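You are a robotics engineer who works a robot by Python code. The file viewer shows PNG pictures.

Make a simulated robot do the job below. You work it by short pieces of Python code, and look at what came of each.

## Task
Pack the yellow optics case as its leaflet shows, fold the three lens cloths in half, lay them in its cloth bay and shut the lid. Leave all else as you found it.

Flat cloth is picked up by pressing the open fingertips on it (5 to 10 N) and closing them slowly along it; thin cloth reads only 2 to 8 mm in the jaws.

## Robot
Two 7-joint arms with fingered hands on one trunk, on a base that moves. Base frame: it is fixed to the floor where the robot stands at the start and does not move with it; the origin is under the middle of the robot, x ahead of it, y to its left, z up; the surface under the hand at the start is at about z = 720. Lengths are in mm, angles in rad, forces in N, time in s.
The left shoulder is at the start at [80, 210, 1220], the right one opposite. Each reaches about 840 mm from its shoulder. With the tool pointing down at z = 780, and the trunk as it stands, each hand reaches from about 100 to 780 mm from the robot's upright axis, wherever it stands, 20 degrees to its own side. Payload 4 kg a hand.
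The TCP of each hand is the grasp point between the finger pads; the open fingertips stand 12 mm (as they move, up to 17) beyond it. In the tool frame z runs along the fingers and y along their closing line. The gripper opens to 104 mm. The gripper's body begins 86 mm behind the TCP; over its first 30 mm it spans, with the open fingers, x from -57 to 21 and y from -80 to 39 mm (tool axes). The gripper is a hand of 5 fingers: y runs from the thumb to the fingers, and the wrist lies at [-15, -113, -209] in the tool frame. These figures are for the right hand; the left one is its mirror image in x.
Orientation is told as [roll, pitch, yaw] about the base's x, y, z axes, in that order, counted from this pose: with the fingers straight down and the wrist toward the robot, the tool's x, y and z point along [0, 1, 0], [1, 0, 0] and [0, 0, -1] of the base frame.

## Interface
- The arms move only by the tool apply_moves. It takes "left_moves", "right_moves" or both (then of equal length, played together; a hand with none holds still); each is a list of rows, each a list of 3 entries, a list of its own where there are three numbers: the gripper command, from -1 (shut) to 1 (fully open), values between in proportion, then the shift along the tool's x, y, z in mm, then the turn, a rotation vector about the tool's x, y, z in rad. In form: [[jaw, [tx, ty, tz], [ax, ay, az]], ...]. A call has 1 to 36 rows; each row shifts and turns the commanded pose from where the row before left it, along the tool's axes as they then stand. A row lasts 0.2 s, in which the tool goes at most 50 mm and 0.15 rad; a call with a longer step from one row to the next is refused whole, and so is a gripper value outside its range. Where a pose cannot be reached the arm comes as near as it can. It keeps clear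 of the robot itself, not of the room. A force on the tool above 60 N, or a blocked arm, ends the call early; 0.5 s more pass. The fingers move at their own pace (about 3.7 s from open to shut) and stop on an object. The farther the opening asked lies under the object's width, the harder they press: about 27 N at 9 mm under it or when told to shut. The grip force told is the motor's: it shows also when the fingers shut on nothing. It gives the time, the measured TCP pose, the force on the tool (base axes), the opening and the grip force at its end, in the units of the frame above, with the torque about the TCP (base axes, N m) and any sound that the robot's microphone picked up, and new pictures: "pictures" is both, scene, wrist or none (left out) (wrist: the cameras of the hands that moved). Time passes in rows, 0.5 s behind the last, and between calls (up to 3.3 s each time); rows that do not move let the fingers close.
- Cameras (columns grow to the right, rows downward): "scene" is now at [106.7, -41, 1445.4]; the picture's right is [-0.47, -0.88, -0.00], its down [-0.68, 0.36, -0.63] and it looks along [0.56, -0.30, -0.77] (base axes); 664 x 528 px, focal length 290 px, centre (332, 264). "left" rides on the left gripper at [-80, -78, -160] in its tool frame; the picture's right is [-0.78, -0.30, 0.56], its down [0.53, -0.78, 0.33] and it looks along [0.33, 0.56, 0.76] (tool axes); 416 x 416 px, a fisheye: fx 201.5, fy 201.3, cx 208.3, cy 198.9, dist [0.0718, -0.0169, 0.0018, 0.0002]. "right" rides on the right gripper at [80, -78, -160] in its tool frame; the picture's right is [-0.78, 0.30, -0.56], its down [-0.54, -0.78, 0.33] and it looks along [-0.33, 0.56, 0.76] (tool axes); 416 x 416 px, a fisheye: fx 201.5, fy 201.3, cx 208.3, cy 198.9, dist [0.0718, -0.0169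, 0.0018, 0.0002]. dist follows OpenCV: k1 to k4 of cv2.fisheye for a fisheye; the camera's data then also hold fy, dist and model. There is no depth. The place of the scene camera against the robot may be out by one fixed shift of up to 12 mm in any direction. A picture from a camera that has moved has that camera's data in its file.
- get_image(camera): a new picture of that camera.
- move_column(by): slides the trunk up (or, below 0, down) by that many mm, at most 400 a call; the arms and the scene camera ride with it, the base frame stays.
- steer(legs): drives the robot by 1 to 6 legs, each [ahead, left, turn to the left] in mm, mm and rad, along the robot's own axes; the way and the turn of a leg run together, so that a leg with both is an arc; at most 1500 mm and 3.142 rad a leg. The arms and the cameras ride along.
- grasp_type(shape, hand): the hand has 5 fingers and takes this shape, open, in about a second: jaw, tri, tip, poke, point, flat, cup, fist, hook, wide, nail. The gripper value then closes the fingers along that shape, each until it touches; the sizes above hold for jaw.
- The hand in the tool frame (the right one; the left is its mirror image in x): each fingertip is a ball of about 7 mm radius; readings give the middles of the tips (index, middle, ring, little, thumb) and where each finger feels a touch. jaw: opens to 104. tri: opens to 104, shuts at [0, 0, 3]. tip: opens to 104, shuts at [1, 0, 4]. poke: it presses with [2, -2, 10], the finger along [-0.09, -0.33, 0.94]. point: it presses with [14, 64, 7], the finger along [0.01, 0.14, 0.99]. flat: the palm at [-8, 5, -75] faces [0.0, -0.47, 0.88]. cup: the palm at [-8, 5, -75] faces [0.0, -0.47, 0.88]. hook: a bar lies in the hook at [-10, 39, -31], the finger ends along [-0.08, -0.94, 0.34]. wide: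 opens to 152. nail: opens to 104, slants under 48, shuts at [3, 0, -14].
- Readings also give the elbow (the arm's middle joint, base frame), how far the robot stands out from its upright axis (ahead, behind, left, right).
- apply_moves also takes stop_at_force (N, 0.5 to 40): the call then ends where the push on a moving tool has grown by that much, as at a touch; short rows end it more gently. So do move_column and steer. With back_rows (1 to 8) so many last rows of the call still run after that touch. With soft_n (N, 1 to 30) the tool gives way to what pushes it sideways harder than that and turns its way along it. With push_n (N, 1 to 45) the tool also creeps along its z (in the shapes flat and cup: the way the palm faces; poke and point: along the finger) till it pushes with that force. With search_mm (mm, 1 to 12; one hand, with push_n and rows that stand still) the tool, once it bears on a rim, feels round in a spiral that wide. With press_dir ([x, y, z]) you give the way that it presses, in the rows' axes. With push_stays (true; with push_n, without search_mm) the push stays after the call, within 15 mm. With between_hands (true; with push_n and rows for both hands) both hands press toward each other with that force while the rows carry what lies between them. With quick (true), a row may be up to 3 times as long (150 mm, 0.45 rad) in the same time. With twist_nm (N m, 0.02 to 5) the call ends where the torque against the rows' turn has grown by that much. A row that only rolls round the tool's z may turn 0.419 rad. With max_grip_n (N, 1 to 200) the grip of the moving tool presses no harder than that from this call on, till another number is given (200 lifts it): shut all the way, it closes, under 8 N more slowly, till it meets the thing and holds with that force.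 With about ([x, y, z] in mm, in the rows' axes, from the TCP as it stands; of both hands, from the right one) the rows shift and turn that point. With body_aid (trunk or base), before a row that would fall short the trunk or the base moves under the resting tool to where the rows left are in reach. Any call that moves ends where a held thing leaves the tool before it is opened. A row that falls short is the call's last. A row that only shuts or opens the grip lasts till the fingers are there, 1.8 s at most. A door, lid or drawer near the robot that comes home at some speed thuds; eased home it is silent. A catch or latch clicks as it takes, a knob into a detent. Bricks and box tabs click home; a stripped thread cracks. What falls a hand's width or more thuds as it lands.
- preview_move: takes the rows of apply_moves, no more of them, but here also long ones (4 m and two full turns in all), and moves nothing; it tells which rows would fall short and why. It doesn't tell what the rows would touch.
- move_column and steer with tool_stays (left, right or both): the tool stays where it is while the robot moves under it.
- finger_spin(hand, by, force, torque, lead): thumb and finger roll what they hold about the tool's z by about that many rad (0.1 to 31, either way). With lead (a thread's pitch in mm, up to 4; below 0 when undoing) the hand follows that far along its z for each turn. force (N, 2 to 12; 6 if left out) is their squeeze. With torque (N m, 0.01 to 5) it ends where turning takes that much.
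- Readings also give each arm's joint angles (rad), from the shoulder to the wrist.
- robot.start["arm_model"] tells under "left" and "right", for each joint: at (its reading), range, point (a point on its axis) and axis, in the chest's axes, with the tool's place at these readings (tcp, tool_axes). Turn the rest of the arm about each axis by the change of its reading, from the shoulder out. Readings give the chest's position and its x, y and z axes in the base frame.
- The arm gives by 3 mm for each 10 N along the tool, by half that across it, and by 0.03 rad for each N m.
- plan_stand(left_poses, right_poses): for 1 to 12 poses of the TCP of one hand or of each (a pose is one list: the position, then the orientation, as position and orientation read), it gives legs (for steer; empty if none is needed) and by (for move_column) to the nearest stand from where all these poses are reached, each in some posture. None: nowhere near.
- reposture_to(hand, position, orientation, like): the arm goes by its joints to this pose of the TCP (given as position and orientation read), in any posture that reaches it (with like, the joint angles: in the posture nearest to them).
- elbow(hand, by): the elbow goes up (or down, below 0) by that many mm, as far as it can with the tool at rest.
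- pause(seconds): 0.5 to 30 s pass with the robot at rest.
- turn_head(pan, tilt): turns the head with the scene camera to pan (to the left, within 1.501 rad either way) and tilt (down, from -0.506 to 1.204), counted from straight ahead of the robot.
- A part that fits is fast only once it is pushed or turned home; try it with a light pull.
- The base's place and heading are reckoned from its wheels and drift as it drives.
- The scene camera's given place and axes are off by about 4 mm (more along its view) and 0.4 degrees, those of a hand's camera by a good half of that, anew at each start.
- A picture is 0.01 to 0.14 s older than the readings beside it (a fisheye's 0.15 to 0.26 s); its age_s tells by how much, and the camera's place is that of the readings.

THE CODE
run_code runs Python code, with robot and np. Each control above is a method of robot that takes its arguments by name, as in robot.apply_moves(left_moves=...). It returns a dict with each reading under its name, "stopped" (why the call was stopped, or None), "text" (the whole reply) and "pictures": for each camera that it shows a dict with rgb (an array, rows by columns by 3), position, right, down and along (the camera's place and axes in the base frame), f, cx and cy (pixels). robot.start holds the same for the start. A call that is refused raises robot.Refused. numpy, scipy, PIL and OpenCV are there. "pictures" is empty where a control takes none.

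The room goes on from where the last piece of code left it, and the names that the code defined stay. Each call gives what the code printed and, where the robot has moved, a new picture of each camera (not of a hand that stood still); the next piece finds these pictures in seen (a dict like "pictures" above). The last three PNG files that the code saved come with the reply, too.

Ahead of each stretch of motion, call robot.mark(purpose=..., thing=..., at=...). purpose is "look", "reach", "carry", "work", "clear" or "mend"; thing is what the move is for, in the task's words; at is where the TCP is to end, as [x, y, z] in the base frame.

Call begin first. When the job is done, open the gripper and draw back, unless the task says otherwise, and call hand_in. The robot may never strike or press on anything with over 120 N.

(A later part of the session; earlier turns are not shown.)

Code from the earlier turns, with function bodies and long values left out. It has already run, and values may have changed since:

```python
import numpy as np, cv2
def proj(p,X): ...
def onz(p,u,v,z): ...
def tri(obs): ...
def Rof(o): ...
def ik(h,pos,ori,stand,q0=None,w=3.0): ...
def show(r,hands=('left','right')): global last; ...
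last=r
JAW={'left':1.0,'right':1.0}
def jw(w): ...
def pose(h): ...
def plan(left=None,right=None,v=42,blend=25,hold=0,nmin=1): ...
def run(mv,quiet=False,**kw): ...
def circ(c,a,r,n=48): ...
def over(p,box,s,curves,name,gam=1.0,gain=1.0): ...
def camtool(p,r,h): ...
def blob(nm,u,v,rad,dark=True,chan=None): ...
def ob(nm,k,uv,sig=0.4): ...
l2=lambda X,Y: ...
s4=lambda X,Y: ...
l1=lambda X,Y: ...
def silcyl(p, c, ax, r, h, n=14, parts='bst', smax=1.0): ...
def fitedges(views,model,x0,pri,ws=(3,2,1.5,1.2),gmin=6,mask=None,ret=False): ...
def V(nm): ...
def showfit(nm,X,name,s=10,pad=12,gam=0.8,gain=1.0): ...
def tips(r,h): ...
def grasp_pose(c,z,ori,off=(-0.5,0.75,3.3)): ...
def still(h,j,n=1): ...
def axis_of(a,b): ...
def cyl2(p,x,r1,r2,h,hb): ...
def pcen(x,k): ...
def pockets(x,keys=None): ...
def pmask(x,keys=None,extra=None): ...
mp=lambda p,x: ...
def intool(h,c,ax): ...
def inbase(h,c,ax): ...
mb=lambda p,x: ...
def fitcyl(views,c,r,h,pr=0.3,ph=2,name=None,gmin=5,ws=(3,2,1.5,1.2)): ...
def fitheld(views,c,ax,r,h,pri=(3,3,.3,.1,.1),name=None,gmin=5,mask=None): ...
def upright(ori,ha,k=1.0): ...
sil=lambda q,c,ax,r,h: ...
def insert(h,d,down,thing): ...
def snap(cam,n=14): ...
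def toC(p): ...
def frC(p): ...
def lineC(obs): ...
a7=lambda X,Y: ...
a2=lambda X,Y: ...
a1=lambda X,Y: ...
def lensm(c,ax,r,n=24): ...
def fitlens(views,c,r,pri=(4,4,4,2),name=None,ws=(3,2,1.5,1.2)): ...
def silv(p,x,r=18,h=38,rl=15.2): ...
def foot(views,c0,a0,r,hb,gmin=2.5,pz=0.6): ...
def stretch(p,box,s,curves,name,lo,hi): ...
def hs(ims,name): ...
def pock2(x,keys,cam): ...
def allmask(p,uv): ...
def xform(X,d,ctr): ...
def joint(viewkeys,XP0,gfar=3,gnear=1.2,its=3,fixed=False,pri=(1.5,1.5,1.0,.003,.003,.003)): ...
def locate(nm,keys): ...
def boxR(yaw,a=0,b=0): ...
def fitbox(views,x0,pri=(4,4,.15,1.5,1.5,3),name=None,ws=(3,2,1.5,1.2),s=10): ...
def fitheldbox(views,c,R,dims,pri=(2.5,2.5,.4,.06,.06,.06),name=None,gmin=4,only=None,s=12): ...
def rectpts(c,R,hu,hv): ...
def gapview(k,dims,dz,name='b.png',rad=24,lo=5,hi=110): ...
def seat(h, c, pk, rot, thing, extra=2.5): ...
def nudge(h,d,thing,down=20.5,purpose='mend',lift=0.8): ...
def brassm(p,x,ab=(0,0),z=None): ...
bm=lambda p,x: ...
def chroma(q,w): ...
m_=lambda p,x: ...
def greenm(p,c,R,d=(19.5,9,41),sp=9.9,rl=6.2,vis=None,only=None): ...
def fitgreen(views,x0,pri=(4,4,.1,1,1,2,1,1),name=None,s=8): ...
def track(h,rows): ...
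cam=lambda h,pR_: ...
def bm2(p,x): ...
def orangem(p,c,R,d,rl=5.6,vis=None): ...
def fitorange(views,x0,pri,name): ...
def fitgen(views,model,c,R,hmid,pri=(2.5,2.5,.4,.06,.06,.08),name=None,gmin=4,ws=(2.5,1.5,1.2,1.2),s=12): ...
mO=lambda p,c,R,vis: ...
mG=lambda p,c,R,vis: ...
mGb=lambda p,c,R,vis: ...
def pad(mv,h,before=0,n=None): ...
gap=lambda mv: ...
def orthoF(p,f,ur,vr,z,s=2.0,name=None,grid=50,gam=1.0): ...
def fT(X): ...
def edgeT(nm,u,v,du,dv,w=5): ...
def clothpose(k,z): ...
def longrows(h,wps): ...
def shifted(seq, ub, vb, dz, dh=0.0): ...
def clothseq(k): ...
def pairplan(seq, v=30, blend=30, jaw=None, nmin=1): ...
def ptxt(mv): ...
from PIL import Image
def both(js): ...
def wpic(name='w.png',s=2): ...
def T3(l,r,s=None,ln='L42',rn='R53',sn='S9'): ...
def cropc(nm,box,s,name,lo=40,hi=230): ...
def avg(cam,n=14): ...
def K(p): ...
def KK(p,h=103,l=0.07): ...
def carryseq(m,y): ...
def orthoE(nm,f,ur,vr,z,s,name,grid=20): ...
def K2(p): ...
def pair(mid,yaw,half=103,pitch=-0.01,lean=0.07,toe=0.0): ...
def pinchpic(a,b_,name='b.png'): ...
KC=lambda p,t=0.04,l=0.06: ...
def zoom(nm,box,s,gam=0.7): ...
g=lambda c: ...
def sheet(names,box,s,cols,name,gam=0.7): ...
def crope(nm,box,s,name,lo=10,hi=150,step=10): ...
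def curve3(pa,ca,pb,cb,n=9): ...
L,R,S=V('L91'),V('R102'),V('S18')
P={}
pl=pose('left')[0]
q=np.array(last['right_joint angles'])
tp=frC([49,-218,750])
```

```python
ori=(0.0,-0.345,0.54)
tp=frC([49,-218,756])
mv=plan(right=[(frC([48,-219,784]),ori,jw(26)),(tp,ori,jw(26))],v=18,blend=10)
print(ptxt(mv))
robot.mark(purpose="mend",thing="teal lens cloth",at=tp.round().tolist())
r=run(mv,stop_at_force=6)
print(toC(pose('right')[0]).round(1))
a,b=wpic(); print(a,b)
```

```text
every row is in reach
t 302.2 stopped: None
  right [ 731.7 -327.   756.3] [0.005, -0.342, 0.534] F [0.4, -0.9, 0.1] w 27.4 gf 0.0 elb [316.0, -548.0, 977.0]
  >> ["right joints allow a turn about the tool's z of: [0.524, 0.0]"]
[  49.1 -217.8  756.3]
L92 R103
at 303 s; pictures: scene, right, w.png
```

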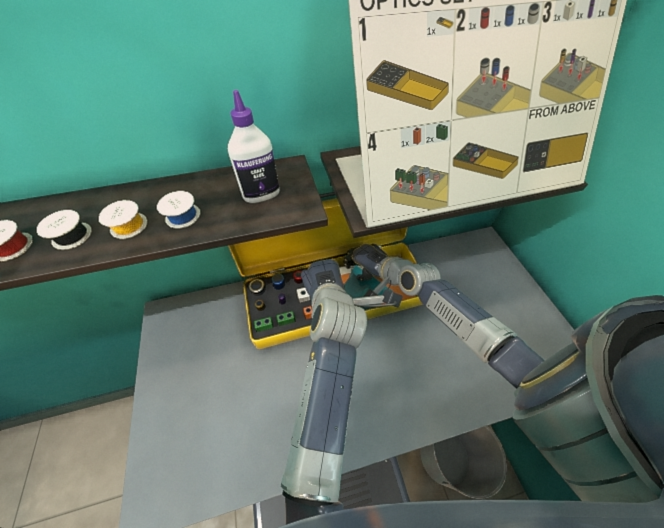

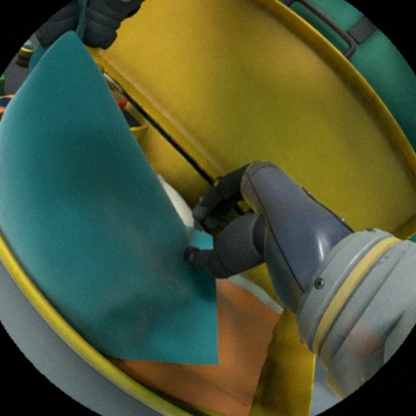

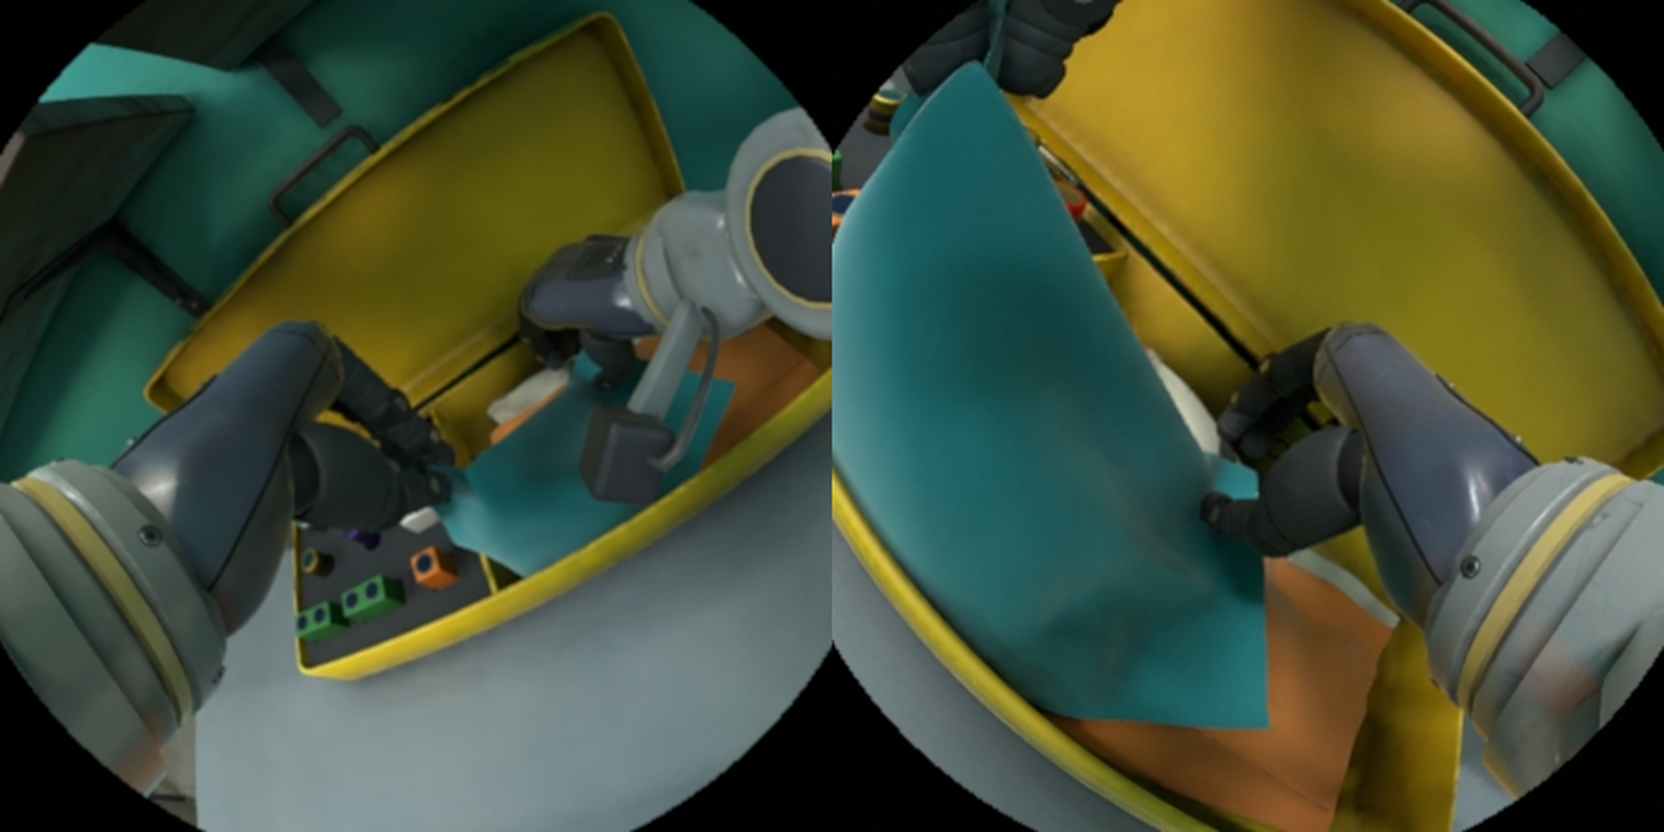

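```python
a=snap('left',40); b=snap('right',40); print(a,b)
L,R=V(a),V(b)
p,o=pose('right'); R_=Rof(o)
def marks(c,cam_,box,s,pts,col=(255,255,0)):
    for X in pts:
        uv=proj(cam_,X); cv2.circle(c,(int((uv[0]-box[0]+.5)*s),int((uv[1]-box[1]+.5)*s)),3,col,-1)
    return c
tips=[p+R_@np.array(t) for t in ((6,20,3),(-11,20,4),(0,-21,2))]
bx=(250,150,325,215); A=marks(crope(a,bx,14,None,5,110),L,bx,14,tips); Image.fromarray(A).save('a.png')
bx=(165,195,240,275); B=marks(crope(b,bx,13,None,5,110),R,bx,13,tips); Image.fromarray(B).save('b.png')
print([toC(t).round() for t in tips])
print([l for l in last['text'].split('\n') if 'finger' in l and 'right' in l])
```

```text
L93 R104
[array([  65., -205.,  760.]), array([  72., -221.,  759.]), array([  31., -225.,  747.])]
['right_finger_force: 0.0', 'right_fingertips: [[8.4, 19.8, 4.2], [-9.2, 19.2, 3.7], [-25.0, -6.6, -54.5], [-36.2, -8.0, -62.0], [0.3, -20.6, 3.3]]']
at 303 s; pictures: a.png, b.png
```

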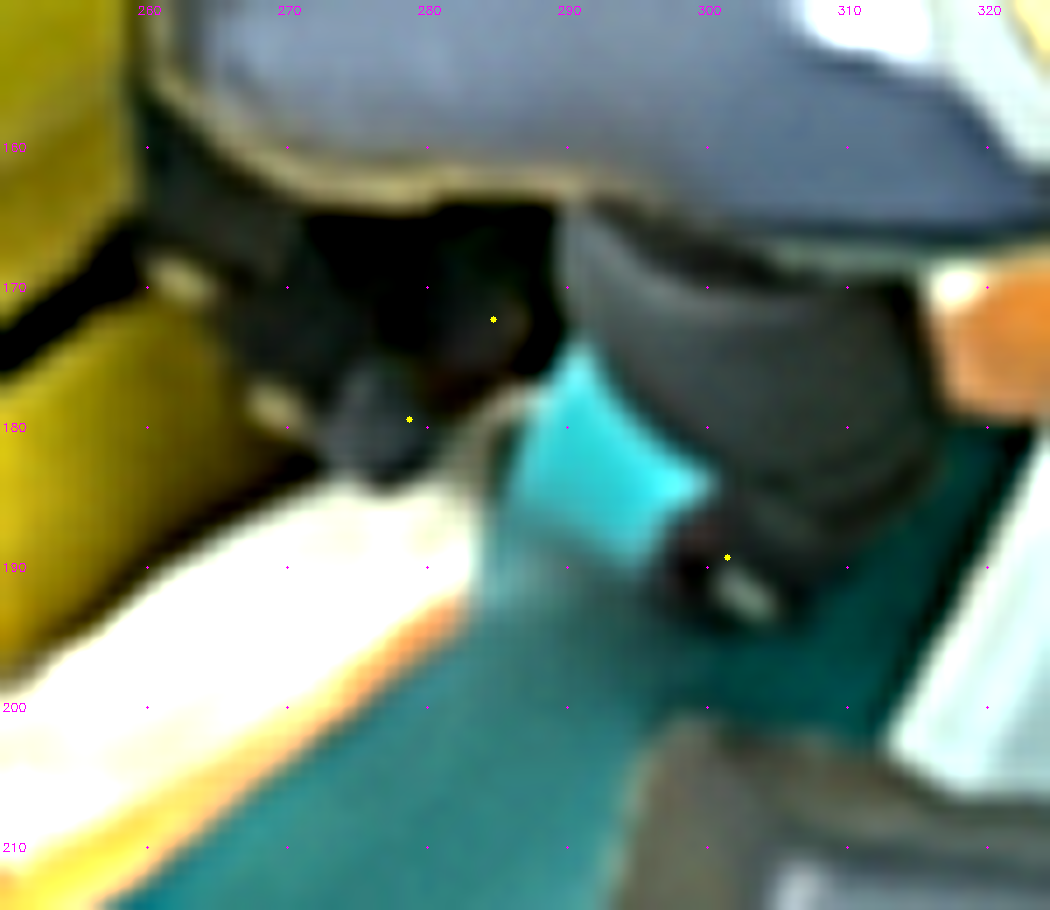

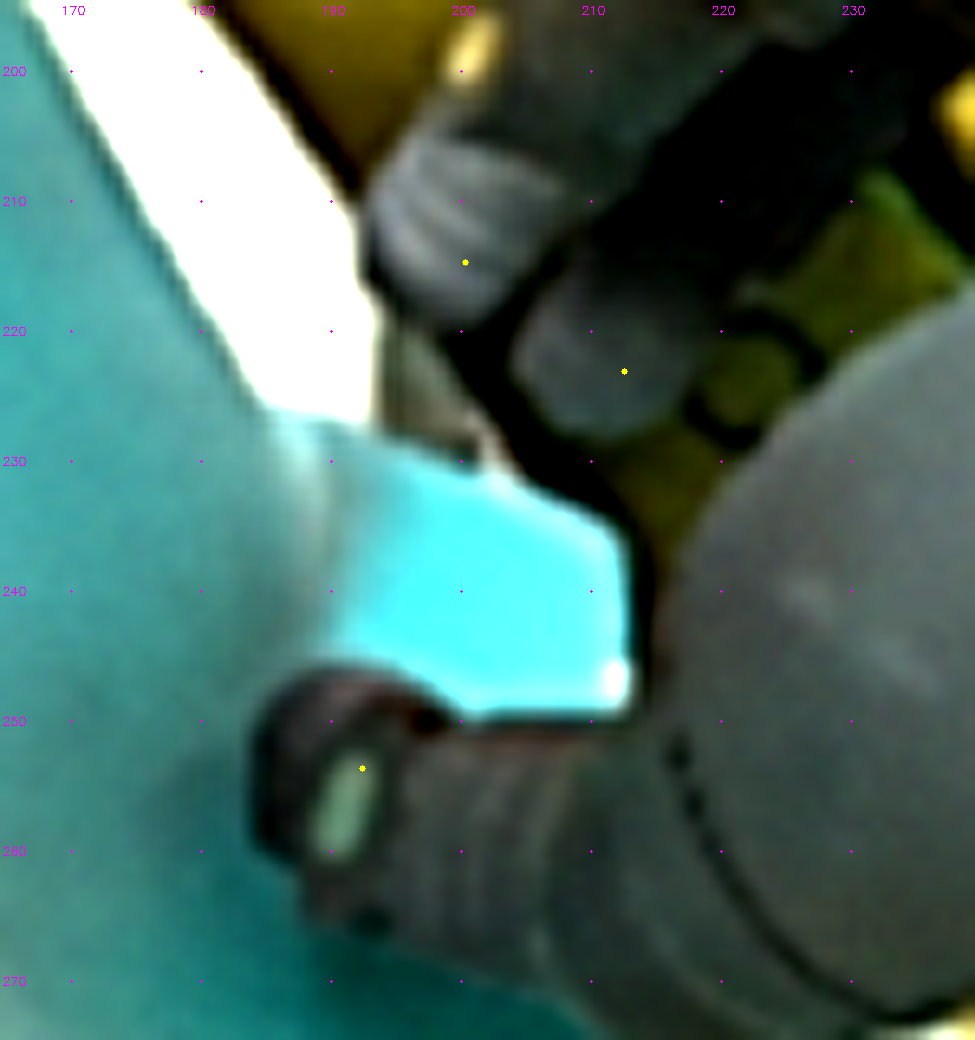

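```python
out=curve3(L,[(290.5,173.5),(287,181),(285,187),(283.5,193)],R,[(212.5,236),(201,231),(192,227.5),(185,226),(178,215),(170,201)],7)
for e,X,q in out: print('tool',(R_.T@(X-p)).round())
print('cams',toC(L['position']).round(),toC(R['position']).round())
for z in (742,748,754,760):
    print(z,[toC(onz(R,*uv,z)).round().tolist() for uv in ((212.5,236),(201,231),(192,227.5),(185,226))],'|',[toC(onz(L,*uv,z)).round().tolist() for uv in ((290.5,173.5),(287,181),(283.5,193))])
```

```text
[290.5 173.5] [209.6 234.7] [  86. -231.  734.] 0.05 226.0
[289.  176.6] [204.9 232.7] [  79. -225.  737.] 0.03 218.0
[287.6 179.8] [200.6 230.8] [  72. -219.  740.] 0.05 208.0
[286.3 183. ] [195.8 229. ] [  64. -213.  744.] 0.01 198.0
[285.2 186.3] [191.  227.3] [  56. -208.  748.] 0.01 188.0
[284.3 189.6] [185.7 226.1] [  50. -203.  749.] 0.03 181.0
[283.5 193. ] [182.2 221.6] [  26. -197.  771.] 0.04 151.0
tool [-26.  20.  30.]
tool [-18.  17.  27.]
tool [-9. 14. 22.]
tool [-1. 11. 17.]
tool [ 7.  7. 11.]
tool [14.  3.  9.]
tool [ 28.  -8. -18.]
cams [-173. -179. 1006.] [ -99. -194.  883.]
742 [[78.0, -233.0, 742.0], [70.0, -219.0, 742.0], [63.0, -209.0, 742.0], [57.0, -203.0, 742.0]] | [[78.0, -230.0, 742.0], [69.0, -216.0, 742.0], [51.0, -199.0, 742.0]]
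748 [[71.0, -231.0, 748.0], [63.0, -218.0, 748.0], [56.0, -208.0, 748.0], [50.0, -202.0, 748.0]] | [[73.0, -229.0, 748.0], [63.0, -215.0, 748.0], [46.0, -198.0, 748.0]]
754 [[63.0, -230.0, 754.0], [55.0, -217.0, 754.0], [49.0, -208.0, 754.0], [44.0, -202.0, 754.0]] | [[67.0, -227.0, 754.0], [58.0, -215.0, 754.0], [41.0, -198.0, 754.0]]
760 [[55.0, -228.0, 760.0], [48.0, -216.0, 760.0], [42.0, -207.0, 760.0], [37.0, -201.0, 760.0]] | [[61.0, -226.0, 760.0], [52.0, -214.0, 760.0], [35.0, -198.0, 760.0]]
at 303 s; pictures: none, as the robot has not moved
```

```python
tp=frC([48.5,-217,749])
mv=plan(right=[(tp,(0.0,-0.345,0.535),jw(26))],v=5)
print(ptxt(mv))
robot.mark(purpose="mend",thing="teal lens cloth",at=tp.round().tolist())
r=run(mv,stop_at_force=5)
print(toC(pose('right')[0]).round(1))
a=snap('left',30); b=snap('right',30); print(a,b)
L,R=V(a),V(b); p,o=pose('right'); R_=Rof(o)
tips=[p+R_@np.array(t) for t in ((8.4,20,4),(-9,19,4),(0,-21,3))]
bx=(250,150,325,215); A=marks(crope(a,bx,12,None,5,130),L,bx,12,tips)
bx=(165,200,240,265); B=marks(crope(b,bx,12,None,5,130),R,bx,12,tips); Image.fromarray(np.hstack([A,B])).save('b.png')
```

```text
every row is in reach
t 304.0 stopped: None
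  right [ 731.2 -326.8  749.4] [0.002, -0.347, 0.534] F [0.5, -0.1, 2.9] w 25.2 gf 0.1 elb [313.0, -542.0, 973.0]
  >> ["right joints allow a turn about the tool's z of: [0.349, 0.0]"]
[  48.6 -217.5  749.4]
L94 R105
at 304 s; pictures: scene, right, b.png
```

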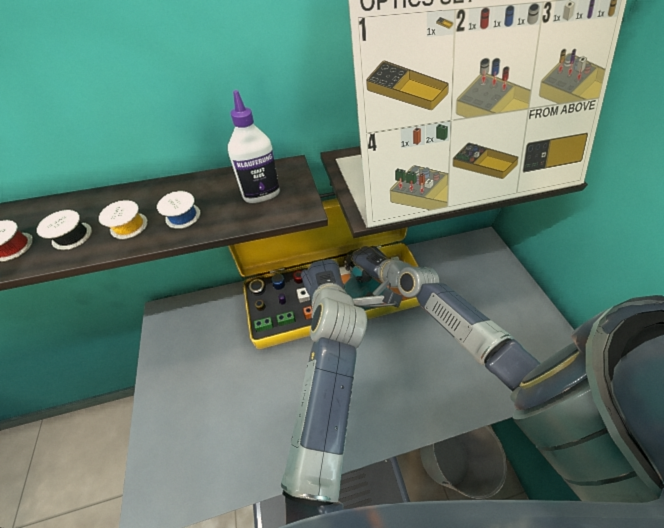

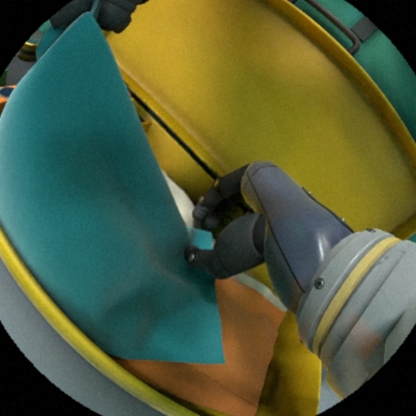

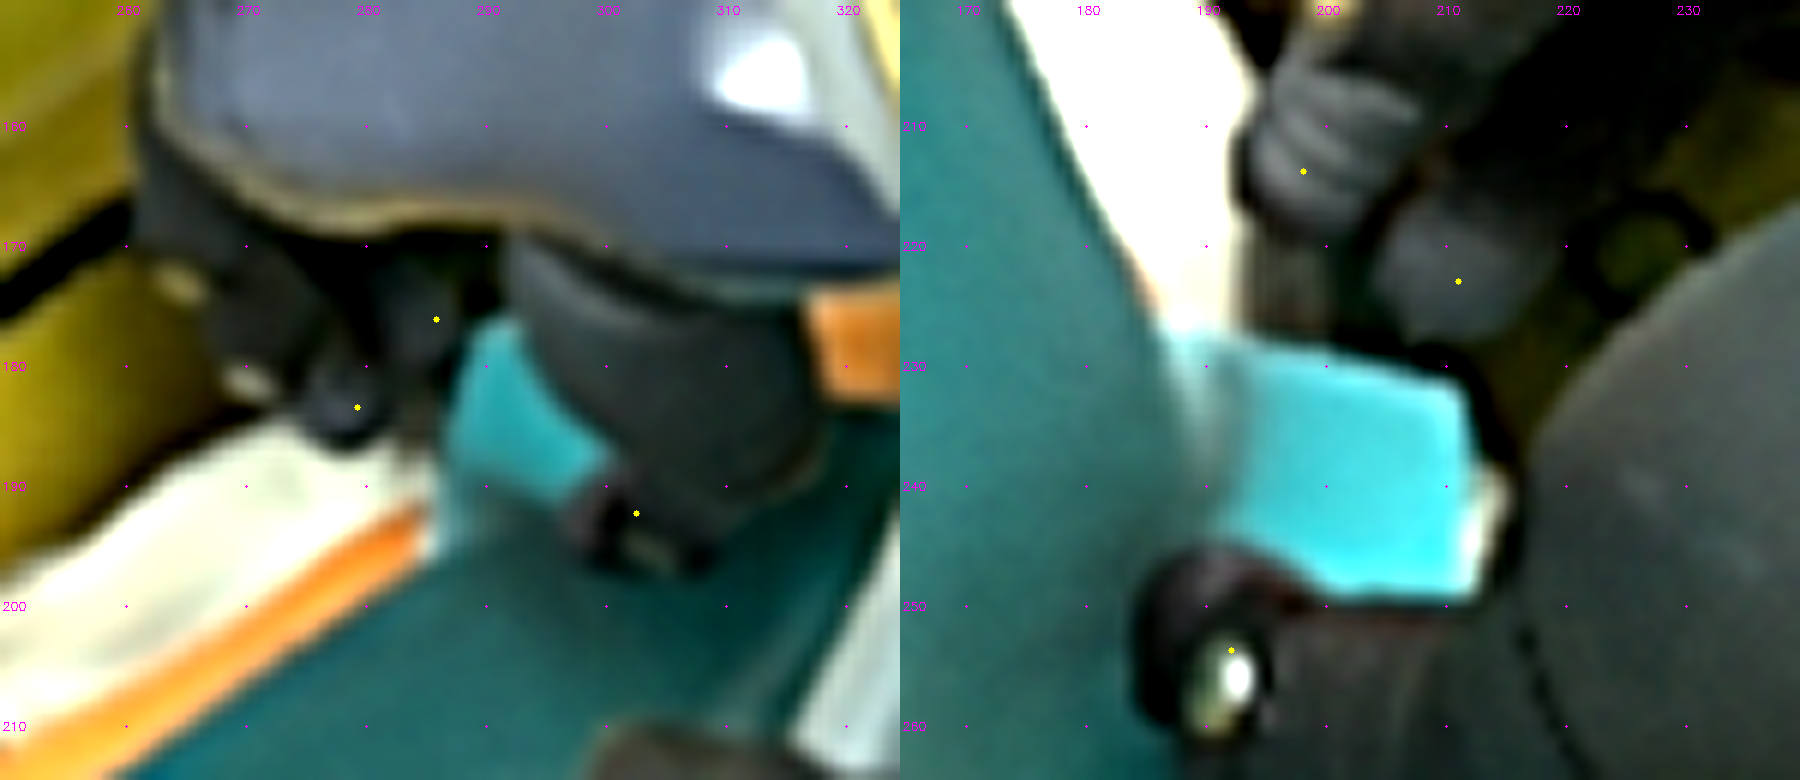

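```python
out=curve3(L,[(290,176.5),(287.5,183),(286,190)],R,[(211.5,232),(200,228.5),(187,226.5)],5)
for e,X,q in out: print('tool',(R_.T@(X-p)).round())
```

```text
[290.  176.5] [209.6 231.4] [  79. -226.  736.] 0.0 218.0
[288.7 179.8] [204.5 229.9] [  73. -221.  737.] 0.02 212.0
[287.5 183.1] [199.5 228.4] [  68. -215.  737.] 0.01 206.0
[286.7 186.5] [194.3 227.6] [  62. -210.  738.] 0.02 199.0
[286. 190.] [189.2 226.8] [  55. -206.  739.] 0.01 192.0
tool [-19.  18.  21.]
tool [-12.  16.  19.]
tool [-5. 14. 18.]
tool [ 2. 10. 16.]
tool [ 9.  6. 13.]
at 304 s; pictures: none, as the robot has not moved
```

```python
for tp,ori in [(frC([55,-112,884]),(-0.03,-0.40,0.10)),(frC([55,-112,884]),(-0.03,-0.46,0.10)),(frC([55,-112,884]),(0.05,-0.40,0.2))]:
    mv=plan(left=[(tp,ori,-1)],v=16)
    mv2=dict(mv); mv2['right_moves']=[[JAW['right'],[0,0,0],[0,0,0]]]*len(mv['left_moves'])
    print(ori,ptxt(mv)[:200],gap(mv2))
```

```text
(-0.03, -0.4, 0.1) every row is in reach 130.9154472441105
(-0.03, -0.46, 0.1) every row is in reach 122.20094309558282
(0.05, -0.4, 0.2) every row is in reach 126.42239067504042
at 304 s; pictures: scene
```

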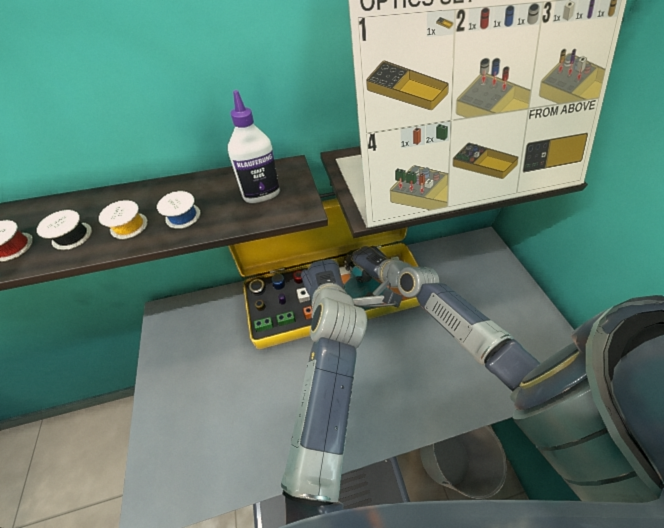

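```python
tp=frC([55,-112,883])
mv=plan(left=[(tp,(-0.03,-0.41,0.10),-1)],v=16)
robot.mark(purpose="mend",thing="teal lens cloth",at=tp.round().tolist())
r=run(mv); show(r)
a,b=wpic(); print(a,b)
```

```text
t 306.6 stopped: None
  left [ 721.5 -221.8  882.9] [-0.031, -0.41, 0.094] F [-0.6, 1.4, 0.9] w 0.0 gf 12.7 elb [235.0, -174.0, 1004.0]
  >> ["left joints allow a turn about the tool's z of: [0.873, -1.047]"]
t 306.6 stopped: None
  left [ 721.5 -221.8  882.9] [-0.031, -0.41, 0.094] F [-0.6, 1.4, 0.9] w 0.0 gf 12.7 elb [235.0, -174.0, 1004.0]
  right [ 731.2 -326.7  748.8] [0.002, -0.347, 0.536] F [1.4, 0.2, 1.6] w 27.2 gf 0.1 elb [313.0, -542.0, 973.0]
L95 R106
at 307 s; pictures: scene, left, w.png
```

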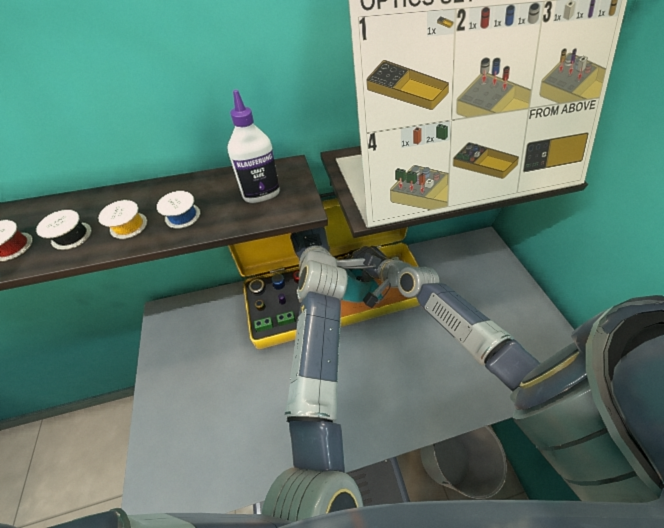

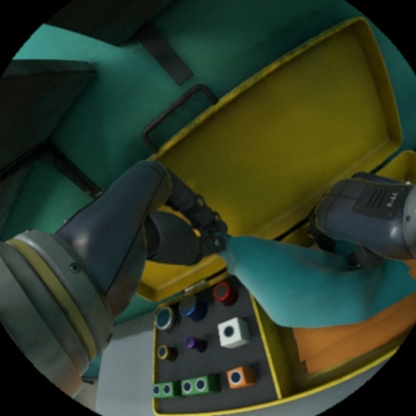

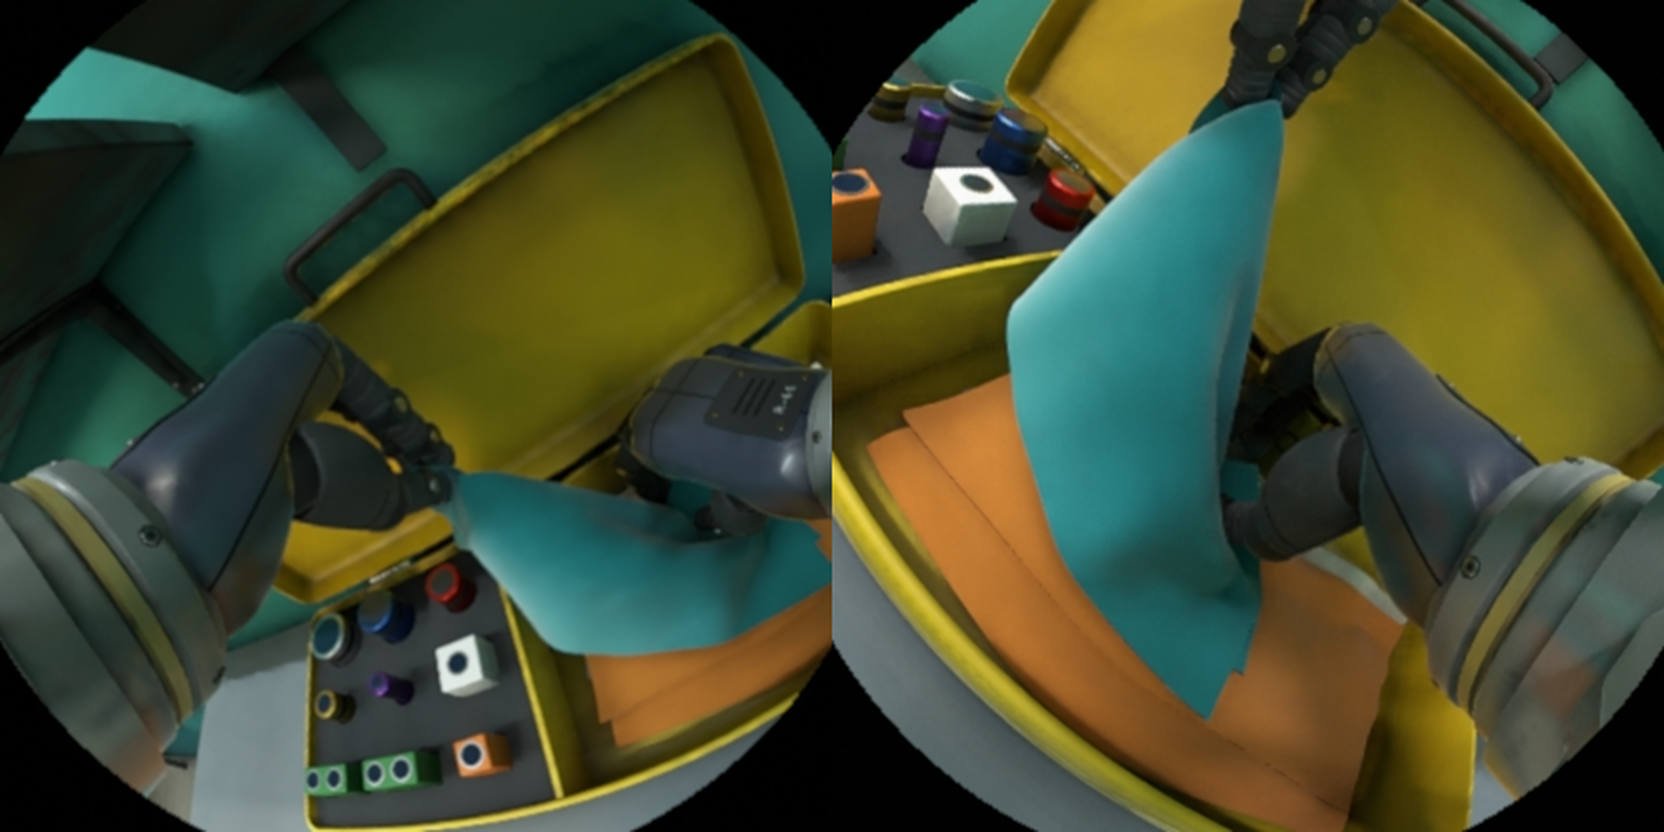

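```python
a=snap('left',40); b=snap('right',40); print(a,b)
L,R=V(a),V(b); p,o=pose('right'); R_=Rof(o)
tips=[p+R_@np.array(t) for t in ((8.4,20,4),(-9,19,4),(0,-21,3))]
bx=(285,205,395,300); A=marks(crope(a,bx,10,None,0,90),L,bx,10,tips); Image.fromarray(A).save('a.png')
bx=(165,150,245,290); B=marks(crope(b,bx,8,None,0,100),R,bx,8,tips); Image.fromarray(B).save('b.png')
print(toC(L['position']).round(),toC(R['position']).round())
```

```text
L96 R107
[ -84. -177.  999.] [-100. -193.  874.]
at 307 s; pictures: a.png, b.png
```

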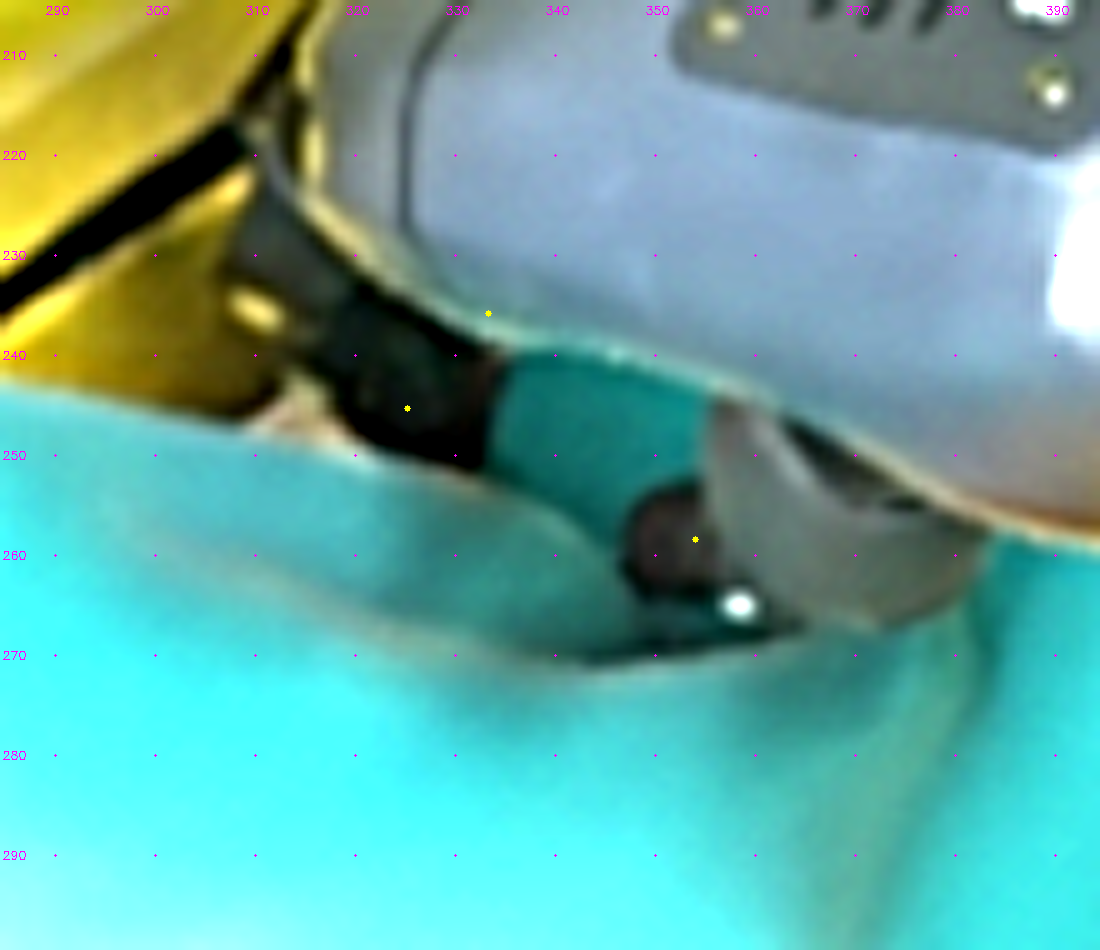

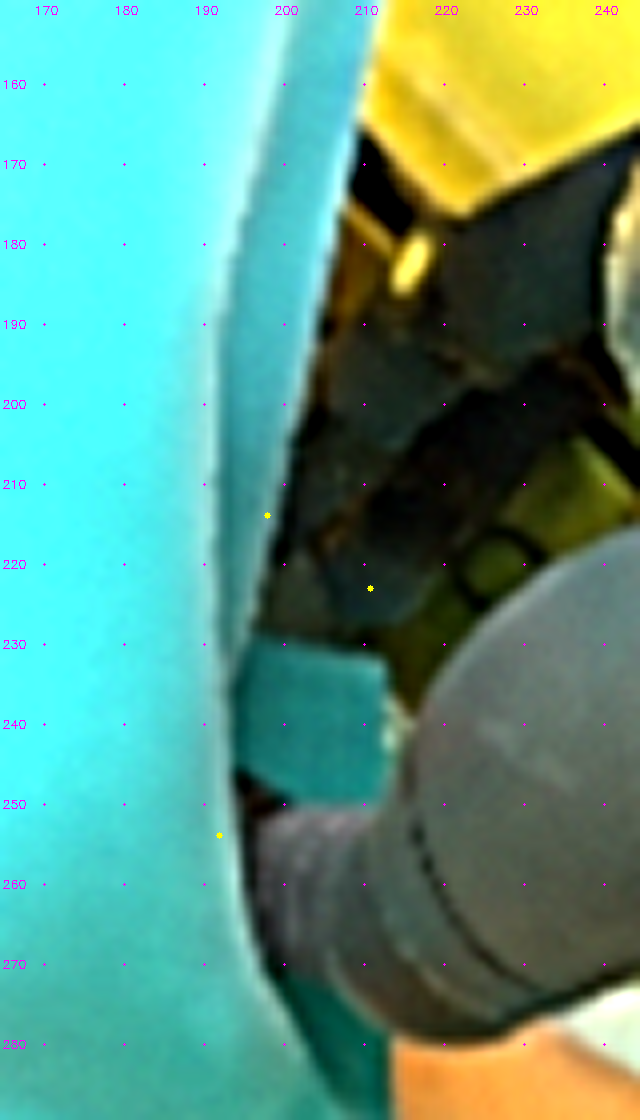

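```python
print('back ridge')
out=curve3(R,[(211,155),(206,185),(200,211),(195,233)],L,[(260,239),(285,243),(310,247.5),(325,250.5),(337,254),(343,259),(347,265)],9)
for e,X,q in out: print('tool',(R_.T@(X-p)).round())
print('front ridge')
out=curve3(R,[(201,152),(194,180),(191.5,200),(192.5,235),(195,262),(200,276),(207,289)],L,[(280,248),(298,258),(320,267),(342,271.5),(365,268),(381,266)],9)
for e,X,q in out: print('tool',(R_.T@(X-p)).round())
print('flat nose'); out=curve3(R,[(212,231.5),(204,230),(197,229)],L,[(340,228),(336,238),(334,245),(333,252)],3)
for e,X,q in out: print('tool',(R_.T@(X-p)).round())
```

```text
back ridge
[211. 155.] [300.2 245.7] [  42. -174.  816.] 0.06 124.0
[209.4 164.8] [305.8 246.7] [  41. -179.  809.] 0.0 129.0
[207.7 174.6] [311.4 247.8] [  41. -183.  803.] 0.07 134.0
[206.1 184.5] [316.9 248.9] [  40. -188.  796.] 0.12 139.0
[203.9 194.2] [321.2 249.7] [  41. -192.  788.] 0.09 147.0
[201.6 203.9] [326.1 250.8] [  41. -197.  779.] 0.07 154.0
[199.4 213.6] [331.5 252.4] [  39. -201.  772.] 0.02 160.0
[197.2 223.3] [337. 254.] [  37. -206.  764.] 0.12 167.0
[195. 233.] [343.2 259.3] [  28. -210.  763.] 0.77 164.0
tool [ 43.  32. -60.]
tool [ 39.  28. -54.]
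tool [ 35.  23. -49.]
tool [ 31.  19. -44.]
tool [ 27.  15. -36.]
tool [ 22.  11. -29.]
tool [ 18.   5. -23.]
tool [ 14.  -1. -17.]
tool [ 15. -11. -19.]
front ridge
[201. 152.] [305.3 261. ] [  20. -171.  821.] 0.03 104.0
[196.7 169.1] [315.2 265. ] [  15. -177.  813.] 0.1 109.0
[193.2 186.3] [324.7 268. ] [  11. -184.  804.] 0.01 115.0
[191.6 203.8] [334.5 270. ] [   7. -191.  797.] 0.03 122.0
[192.1 221.4] [345. 271.] [   2. -200.  790.] 0.19 129.0
[192.9 238.9] [353.5 269.8] [   3. -209.  779.] 0.06 143.0
[194.5 256.5] [362.6 268.4] [   2. -220.  769.] 0.03 156.0
[199.  273.3] [373.2 267. ] [  -2. -232.  764.] 0.12 167.0
[207. 289.] [381. 266.] [  -7. -241.  763.] 2.97 172.0
tool [ 54.  15. -72.]
tool [ 50.   6. -66.]
tool [ 45.  -2. -60.]
tool [ 40. -11. -55.]
tool [ 33. -20. -51.]
tool [ 25. -27. -42.]
tool [ 15. -35. -34.]
tool [  6. -44. -32.]
tool [ -1. -52. -34.]
flat nose
[212.  231.5] [337.8 233.5] [  76. -228.  740.] 0.04 215.0
[204.5 230.1] [335.6 239.3] [  72. -220.  738.] 0.02 210.0
[197. 229.] [333.9 245.5] [  66. -214.  736.] 0.02 205.0
tool [-20.  17.  15.]
tool [-11.  15.  17.]
tool [-3. 12. 18.]
at 307 s; pictures: none, as the robot has not moved
```

```python
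tp=frC([43,-201,756])
mv=plan(right=[(frC([48,-215,753]),(0.0,-0.35,0.535),jw(26)),(tp,(0.0,-0.36,0.535),jw(26))],v=7,blend=4)
print(ptxt(mv))
robot.mark(purpose="mend",thing="teal lens cloth",at=tp.round().tolist())
if 'every row' in ptxt(mv):
    r=run(mv)
    print(toC(pose('right')[0]).round(1))
    a=snap('left',30); b=snap('right',30); print(a,b)
    L,R=V(a),V(b); p,o=pose('right'); R_=Rof(o)
    tips=[p+R_@np.array(t) for t in ((8.4,20,4),(-9,19,4),(0,-21,3))]
    bx=(275,205,385,300); A=marks(crope(a,bx,10,None,0,110),L,bx,10,tips); Image.fromarray(A).save('a.png')
    bx=(165,150,245,290); B=marks(crope(b,bx,8,None,0,120),R,bx,8,tips); Image.fromarray(B).save('b.png')
```

```text
every row is in reach
t 308.5 stopped: None
  right [ 723.4 -310.9  756. ] [-0.009, -0.36, 0.539] F [1.3, -1.2, -0.4] w 25.8 gf 0.1 elb [300.0, -527.0, 962.0]
  >> ["right joints allow a turn about the tool's z of: [0.524, 0.0]"]
[  43.4 -200.6  756. ]
L97 R108
at 309 s; pictures: scene, right, a.png, b.png
```

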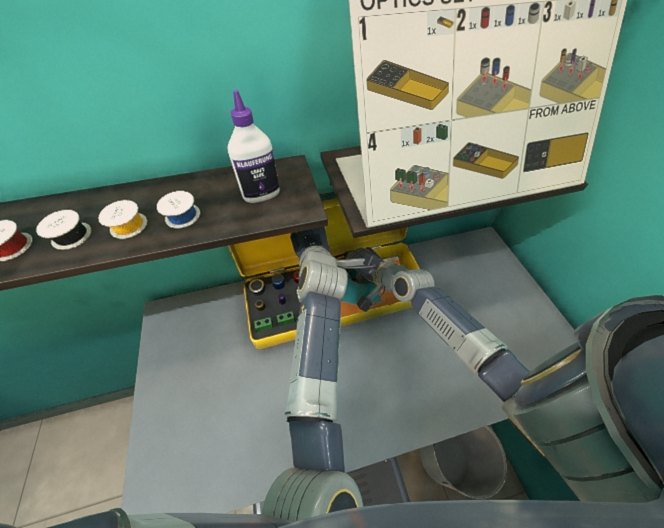

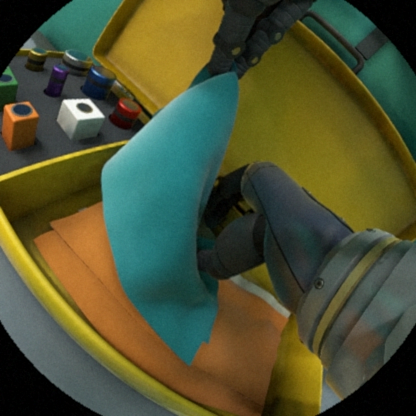

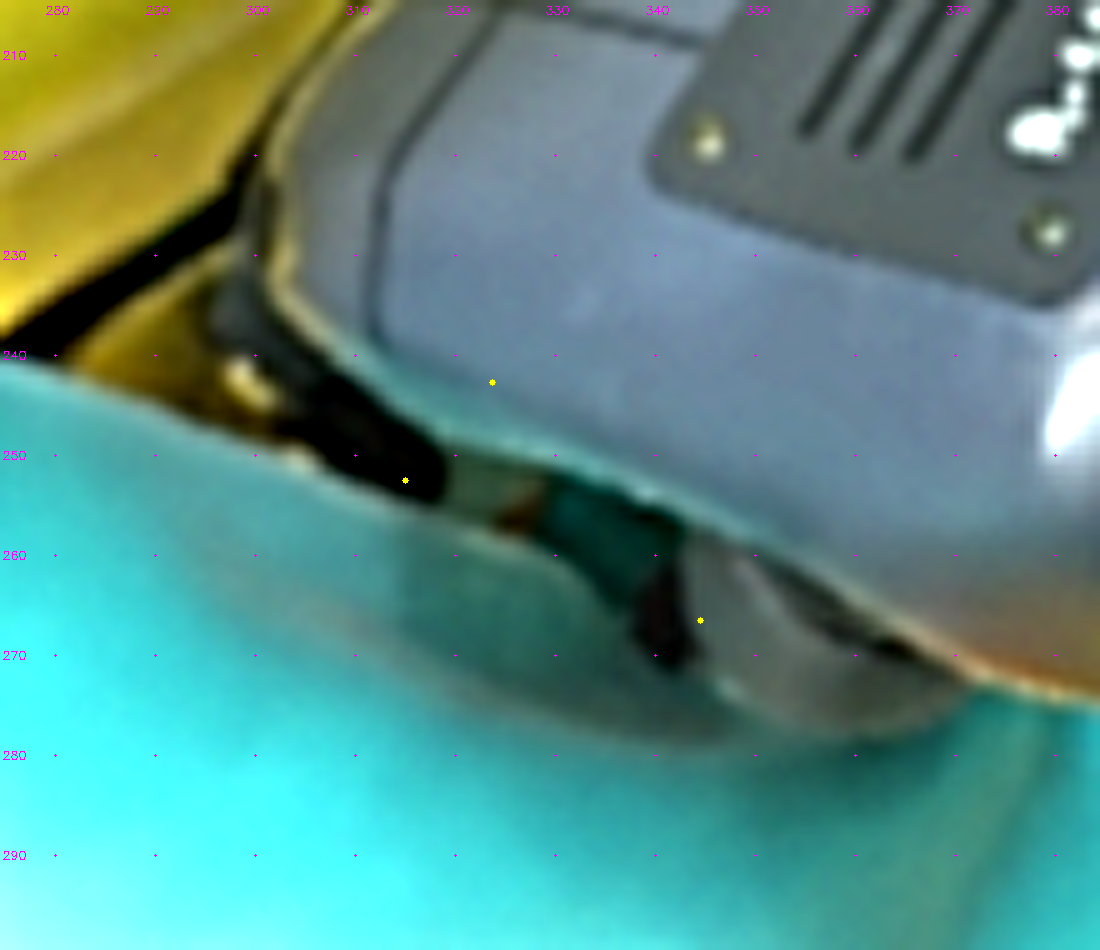

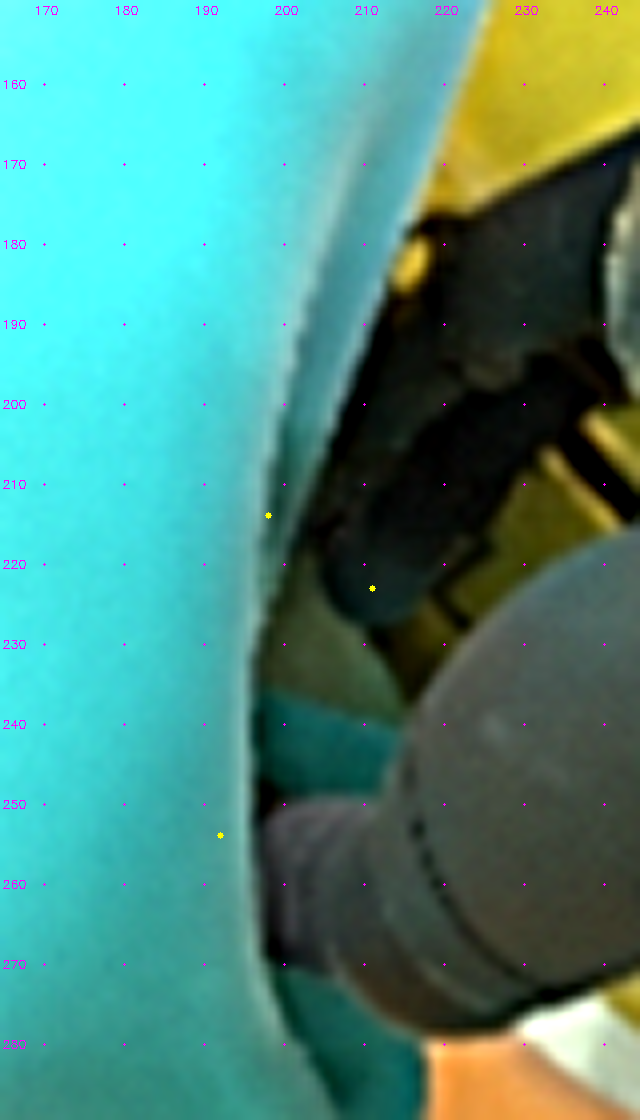

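```python
print('back ridge')
out=curve3(R,[(225,150),(216,177),(208,199),(202,215),(198,226)],L,[(260,238),(280,242),(300,249),(315,255.5),(325,258.5),(332,262),(338,268)],9)
for e,X,q in out: print('tool',(R_.T@(X-p)).round())
print('flat nose'); out=curve3(R,[(214,240),(205,238),(197,236)],L,[(330,245),(328,253),(328,259)],3)
for e,X,q in out: print('tool',(R_.T@(X-p)).round())
```

```text
back ridge
[225. 150.] [283.3 243.1] [  45. -161.  830.] 0.03 116.0
[221.8 159.6] [289.2 245.2] [  45. -165.  823.] 0.04 119.0
[218.6 169.1] [294.5 247.1] [  44. -168.  815.] 0.07 124.0
[215.4 178.7] [300.4 249.2] [  43. -172.  808.] 0.08 128.0
[211.9 188.2] [305.6 251.4] [  42. -176.  800.] 0.06 133.0
[208.5 197.6] [311.4 253.9] [  40. -180.  792.] 0.06 138.0
[205.  207.1] [316.7 256. ] [  39. -184.  784.] 0.11 144.0
[201.4 216.5] [321.  257.3] [  41. -188.  773.] 0.13 153.0
[198. 226.] [326.4 259.2] [  40. -193.  763.] 0.01 161.0
tool [ 35.  42. -64.]
tool [ 32.  37. -58.]
tool [ 29.  33. -51.]
tool [ 26.  28. -45.]
tool [ 23.  23. -39.]
tool [ 20.  17. -33.]
tool [ 17.  12. -25.]
tool [ 13.   8. -15.]
tool [ 9.  2. -7.]
flat nose
[214. 240.] [330. 245.] [  60. -212.  751.] 4.55 191.0
[205.5 238.1] [330. 245.] [  70. -211.  735.] 1.08 206.0
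[197. 236.] [328.5 251. ] [  65. -203.  732.] 0.01 202.0
tool [-17.   8.   8.]
tool [-19.  12.  27.]
tool [-10.  10.  29.]
at 309 s; pictures: none, as the robot has not moved
```

```python
mv={'right_moves':[[jw(20),[1.5,-2,0],[0,0,0]],[jw(14),[1.5,-2,0],[0,0,0]],[jw(14),[1,-1,0],[0,0,0]]]}
r=run(mv,max_grip_n=12)
print(toC(pose('right')[0]).round(1))
a=snap('left',30); b=snap('right',30); print(a,b)
L,R=V(a),V(b); p,o=pose('right'); R_=Rof(o)
ft=np.array(last['right_fingertips']); print(ft)
tips=[p+R_@t for t in ft[[0,1,4]]]
bx=(275,215,385,300); A=marks(crope(a,bx,10,None,0,100),L,bx,10,tips); Image.fromarray(A).save('a.png')
bx=(165,160,245,290); B=marks(crope(b,bx,8,None,0,110),R,bx,8,tips); Image.fromarray(B).save('b.png')
```

```text
t 309.6 stopped: None
  right [ 716.7 -309.9  754.5] [-0.007, -0.36, 0.539] F [1.1, 0.1, -0.4] w 13.0 gf 5.9 elb [293.0, -525.0, 961.0]
  >> ["right joints allow a turn about the tool's z of: [0.349, -0.175]"]
[  36.9 -198.6  754.5]
L98 R109
[[  8.   10.    2.3]
 [ -8.7   7.7   2.3]
 [-25.   -8.3 -59.1]
 [-36.4  -8.7 -64. ]
 [  0.8  -4.2   0. ]]
at 310 s; pictures: scene, right, a.png, b.png
```

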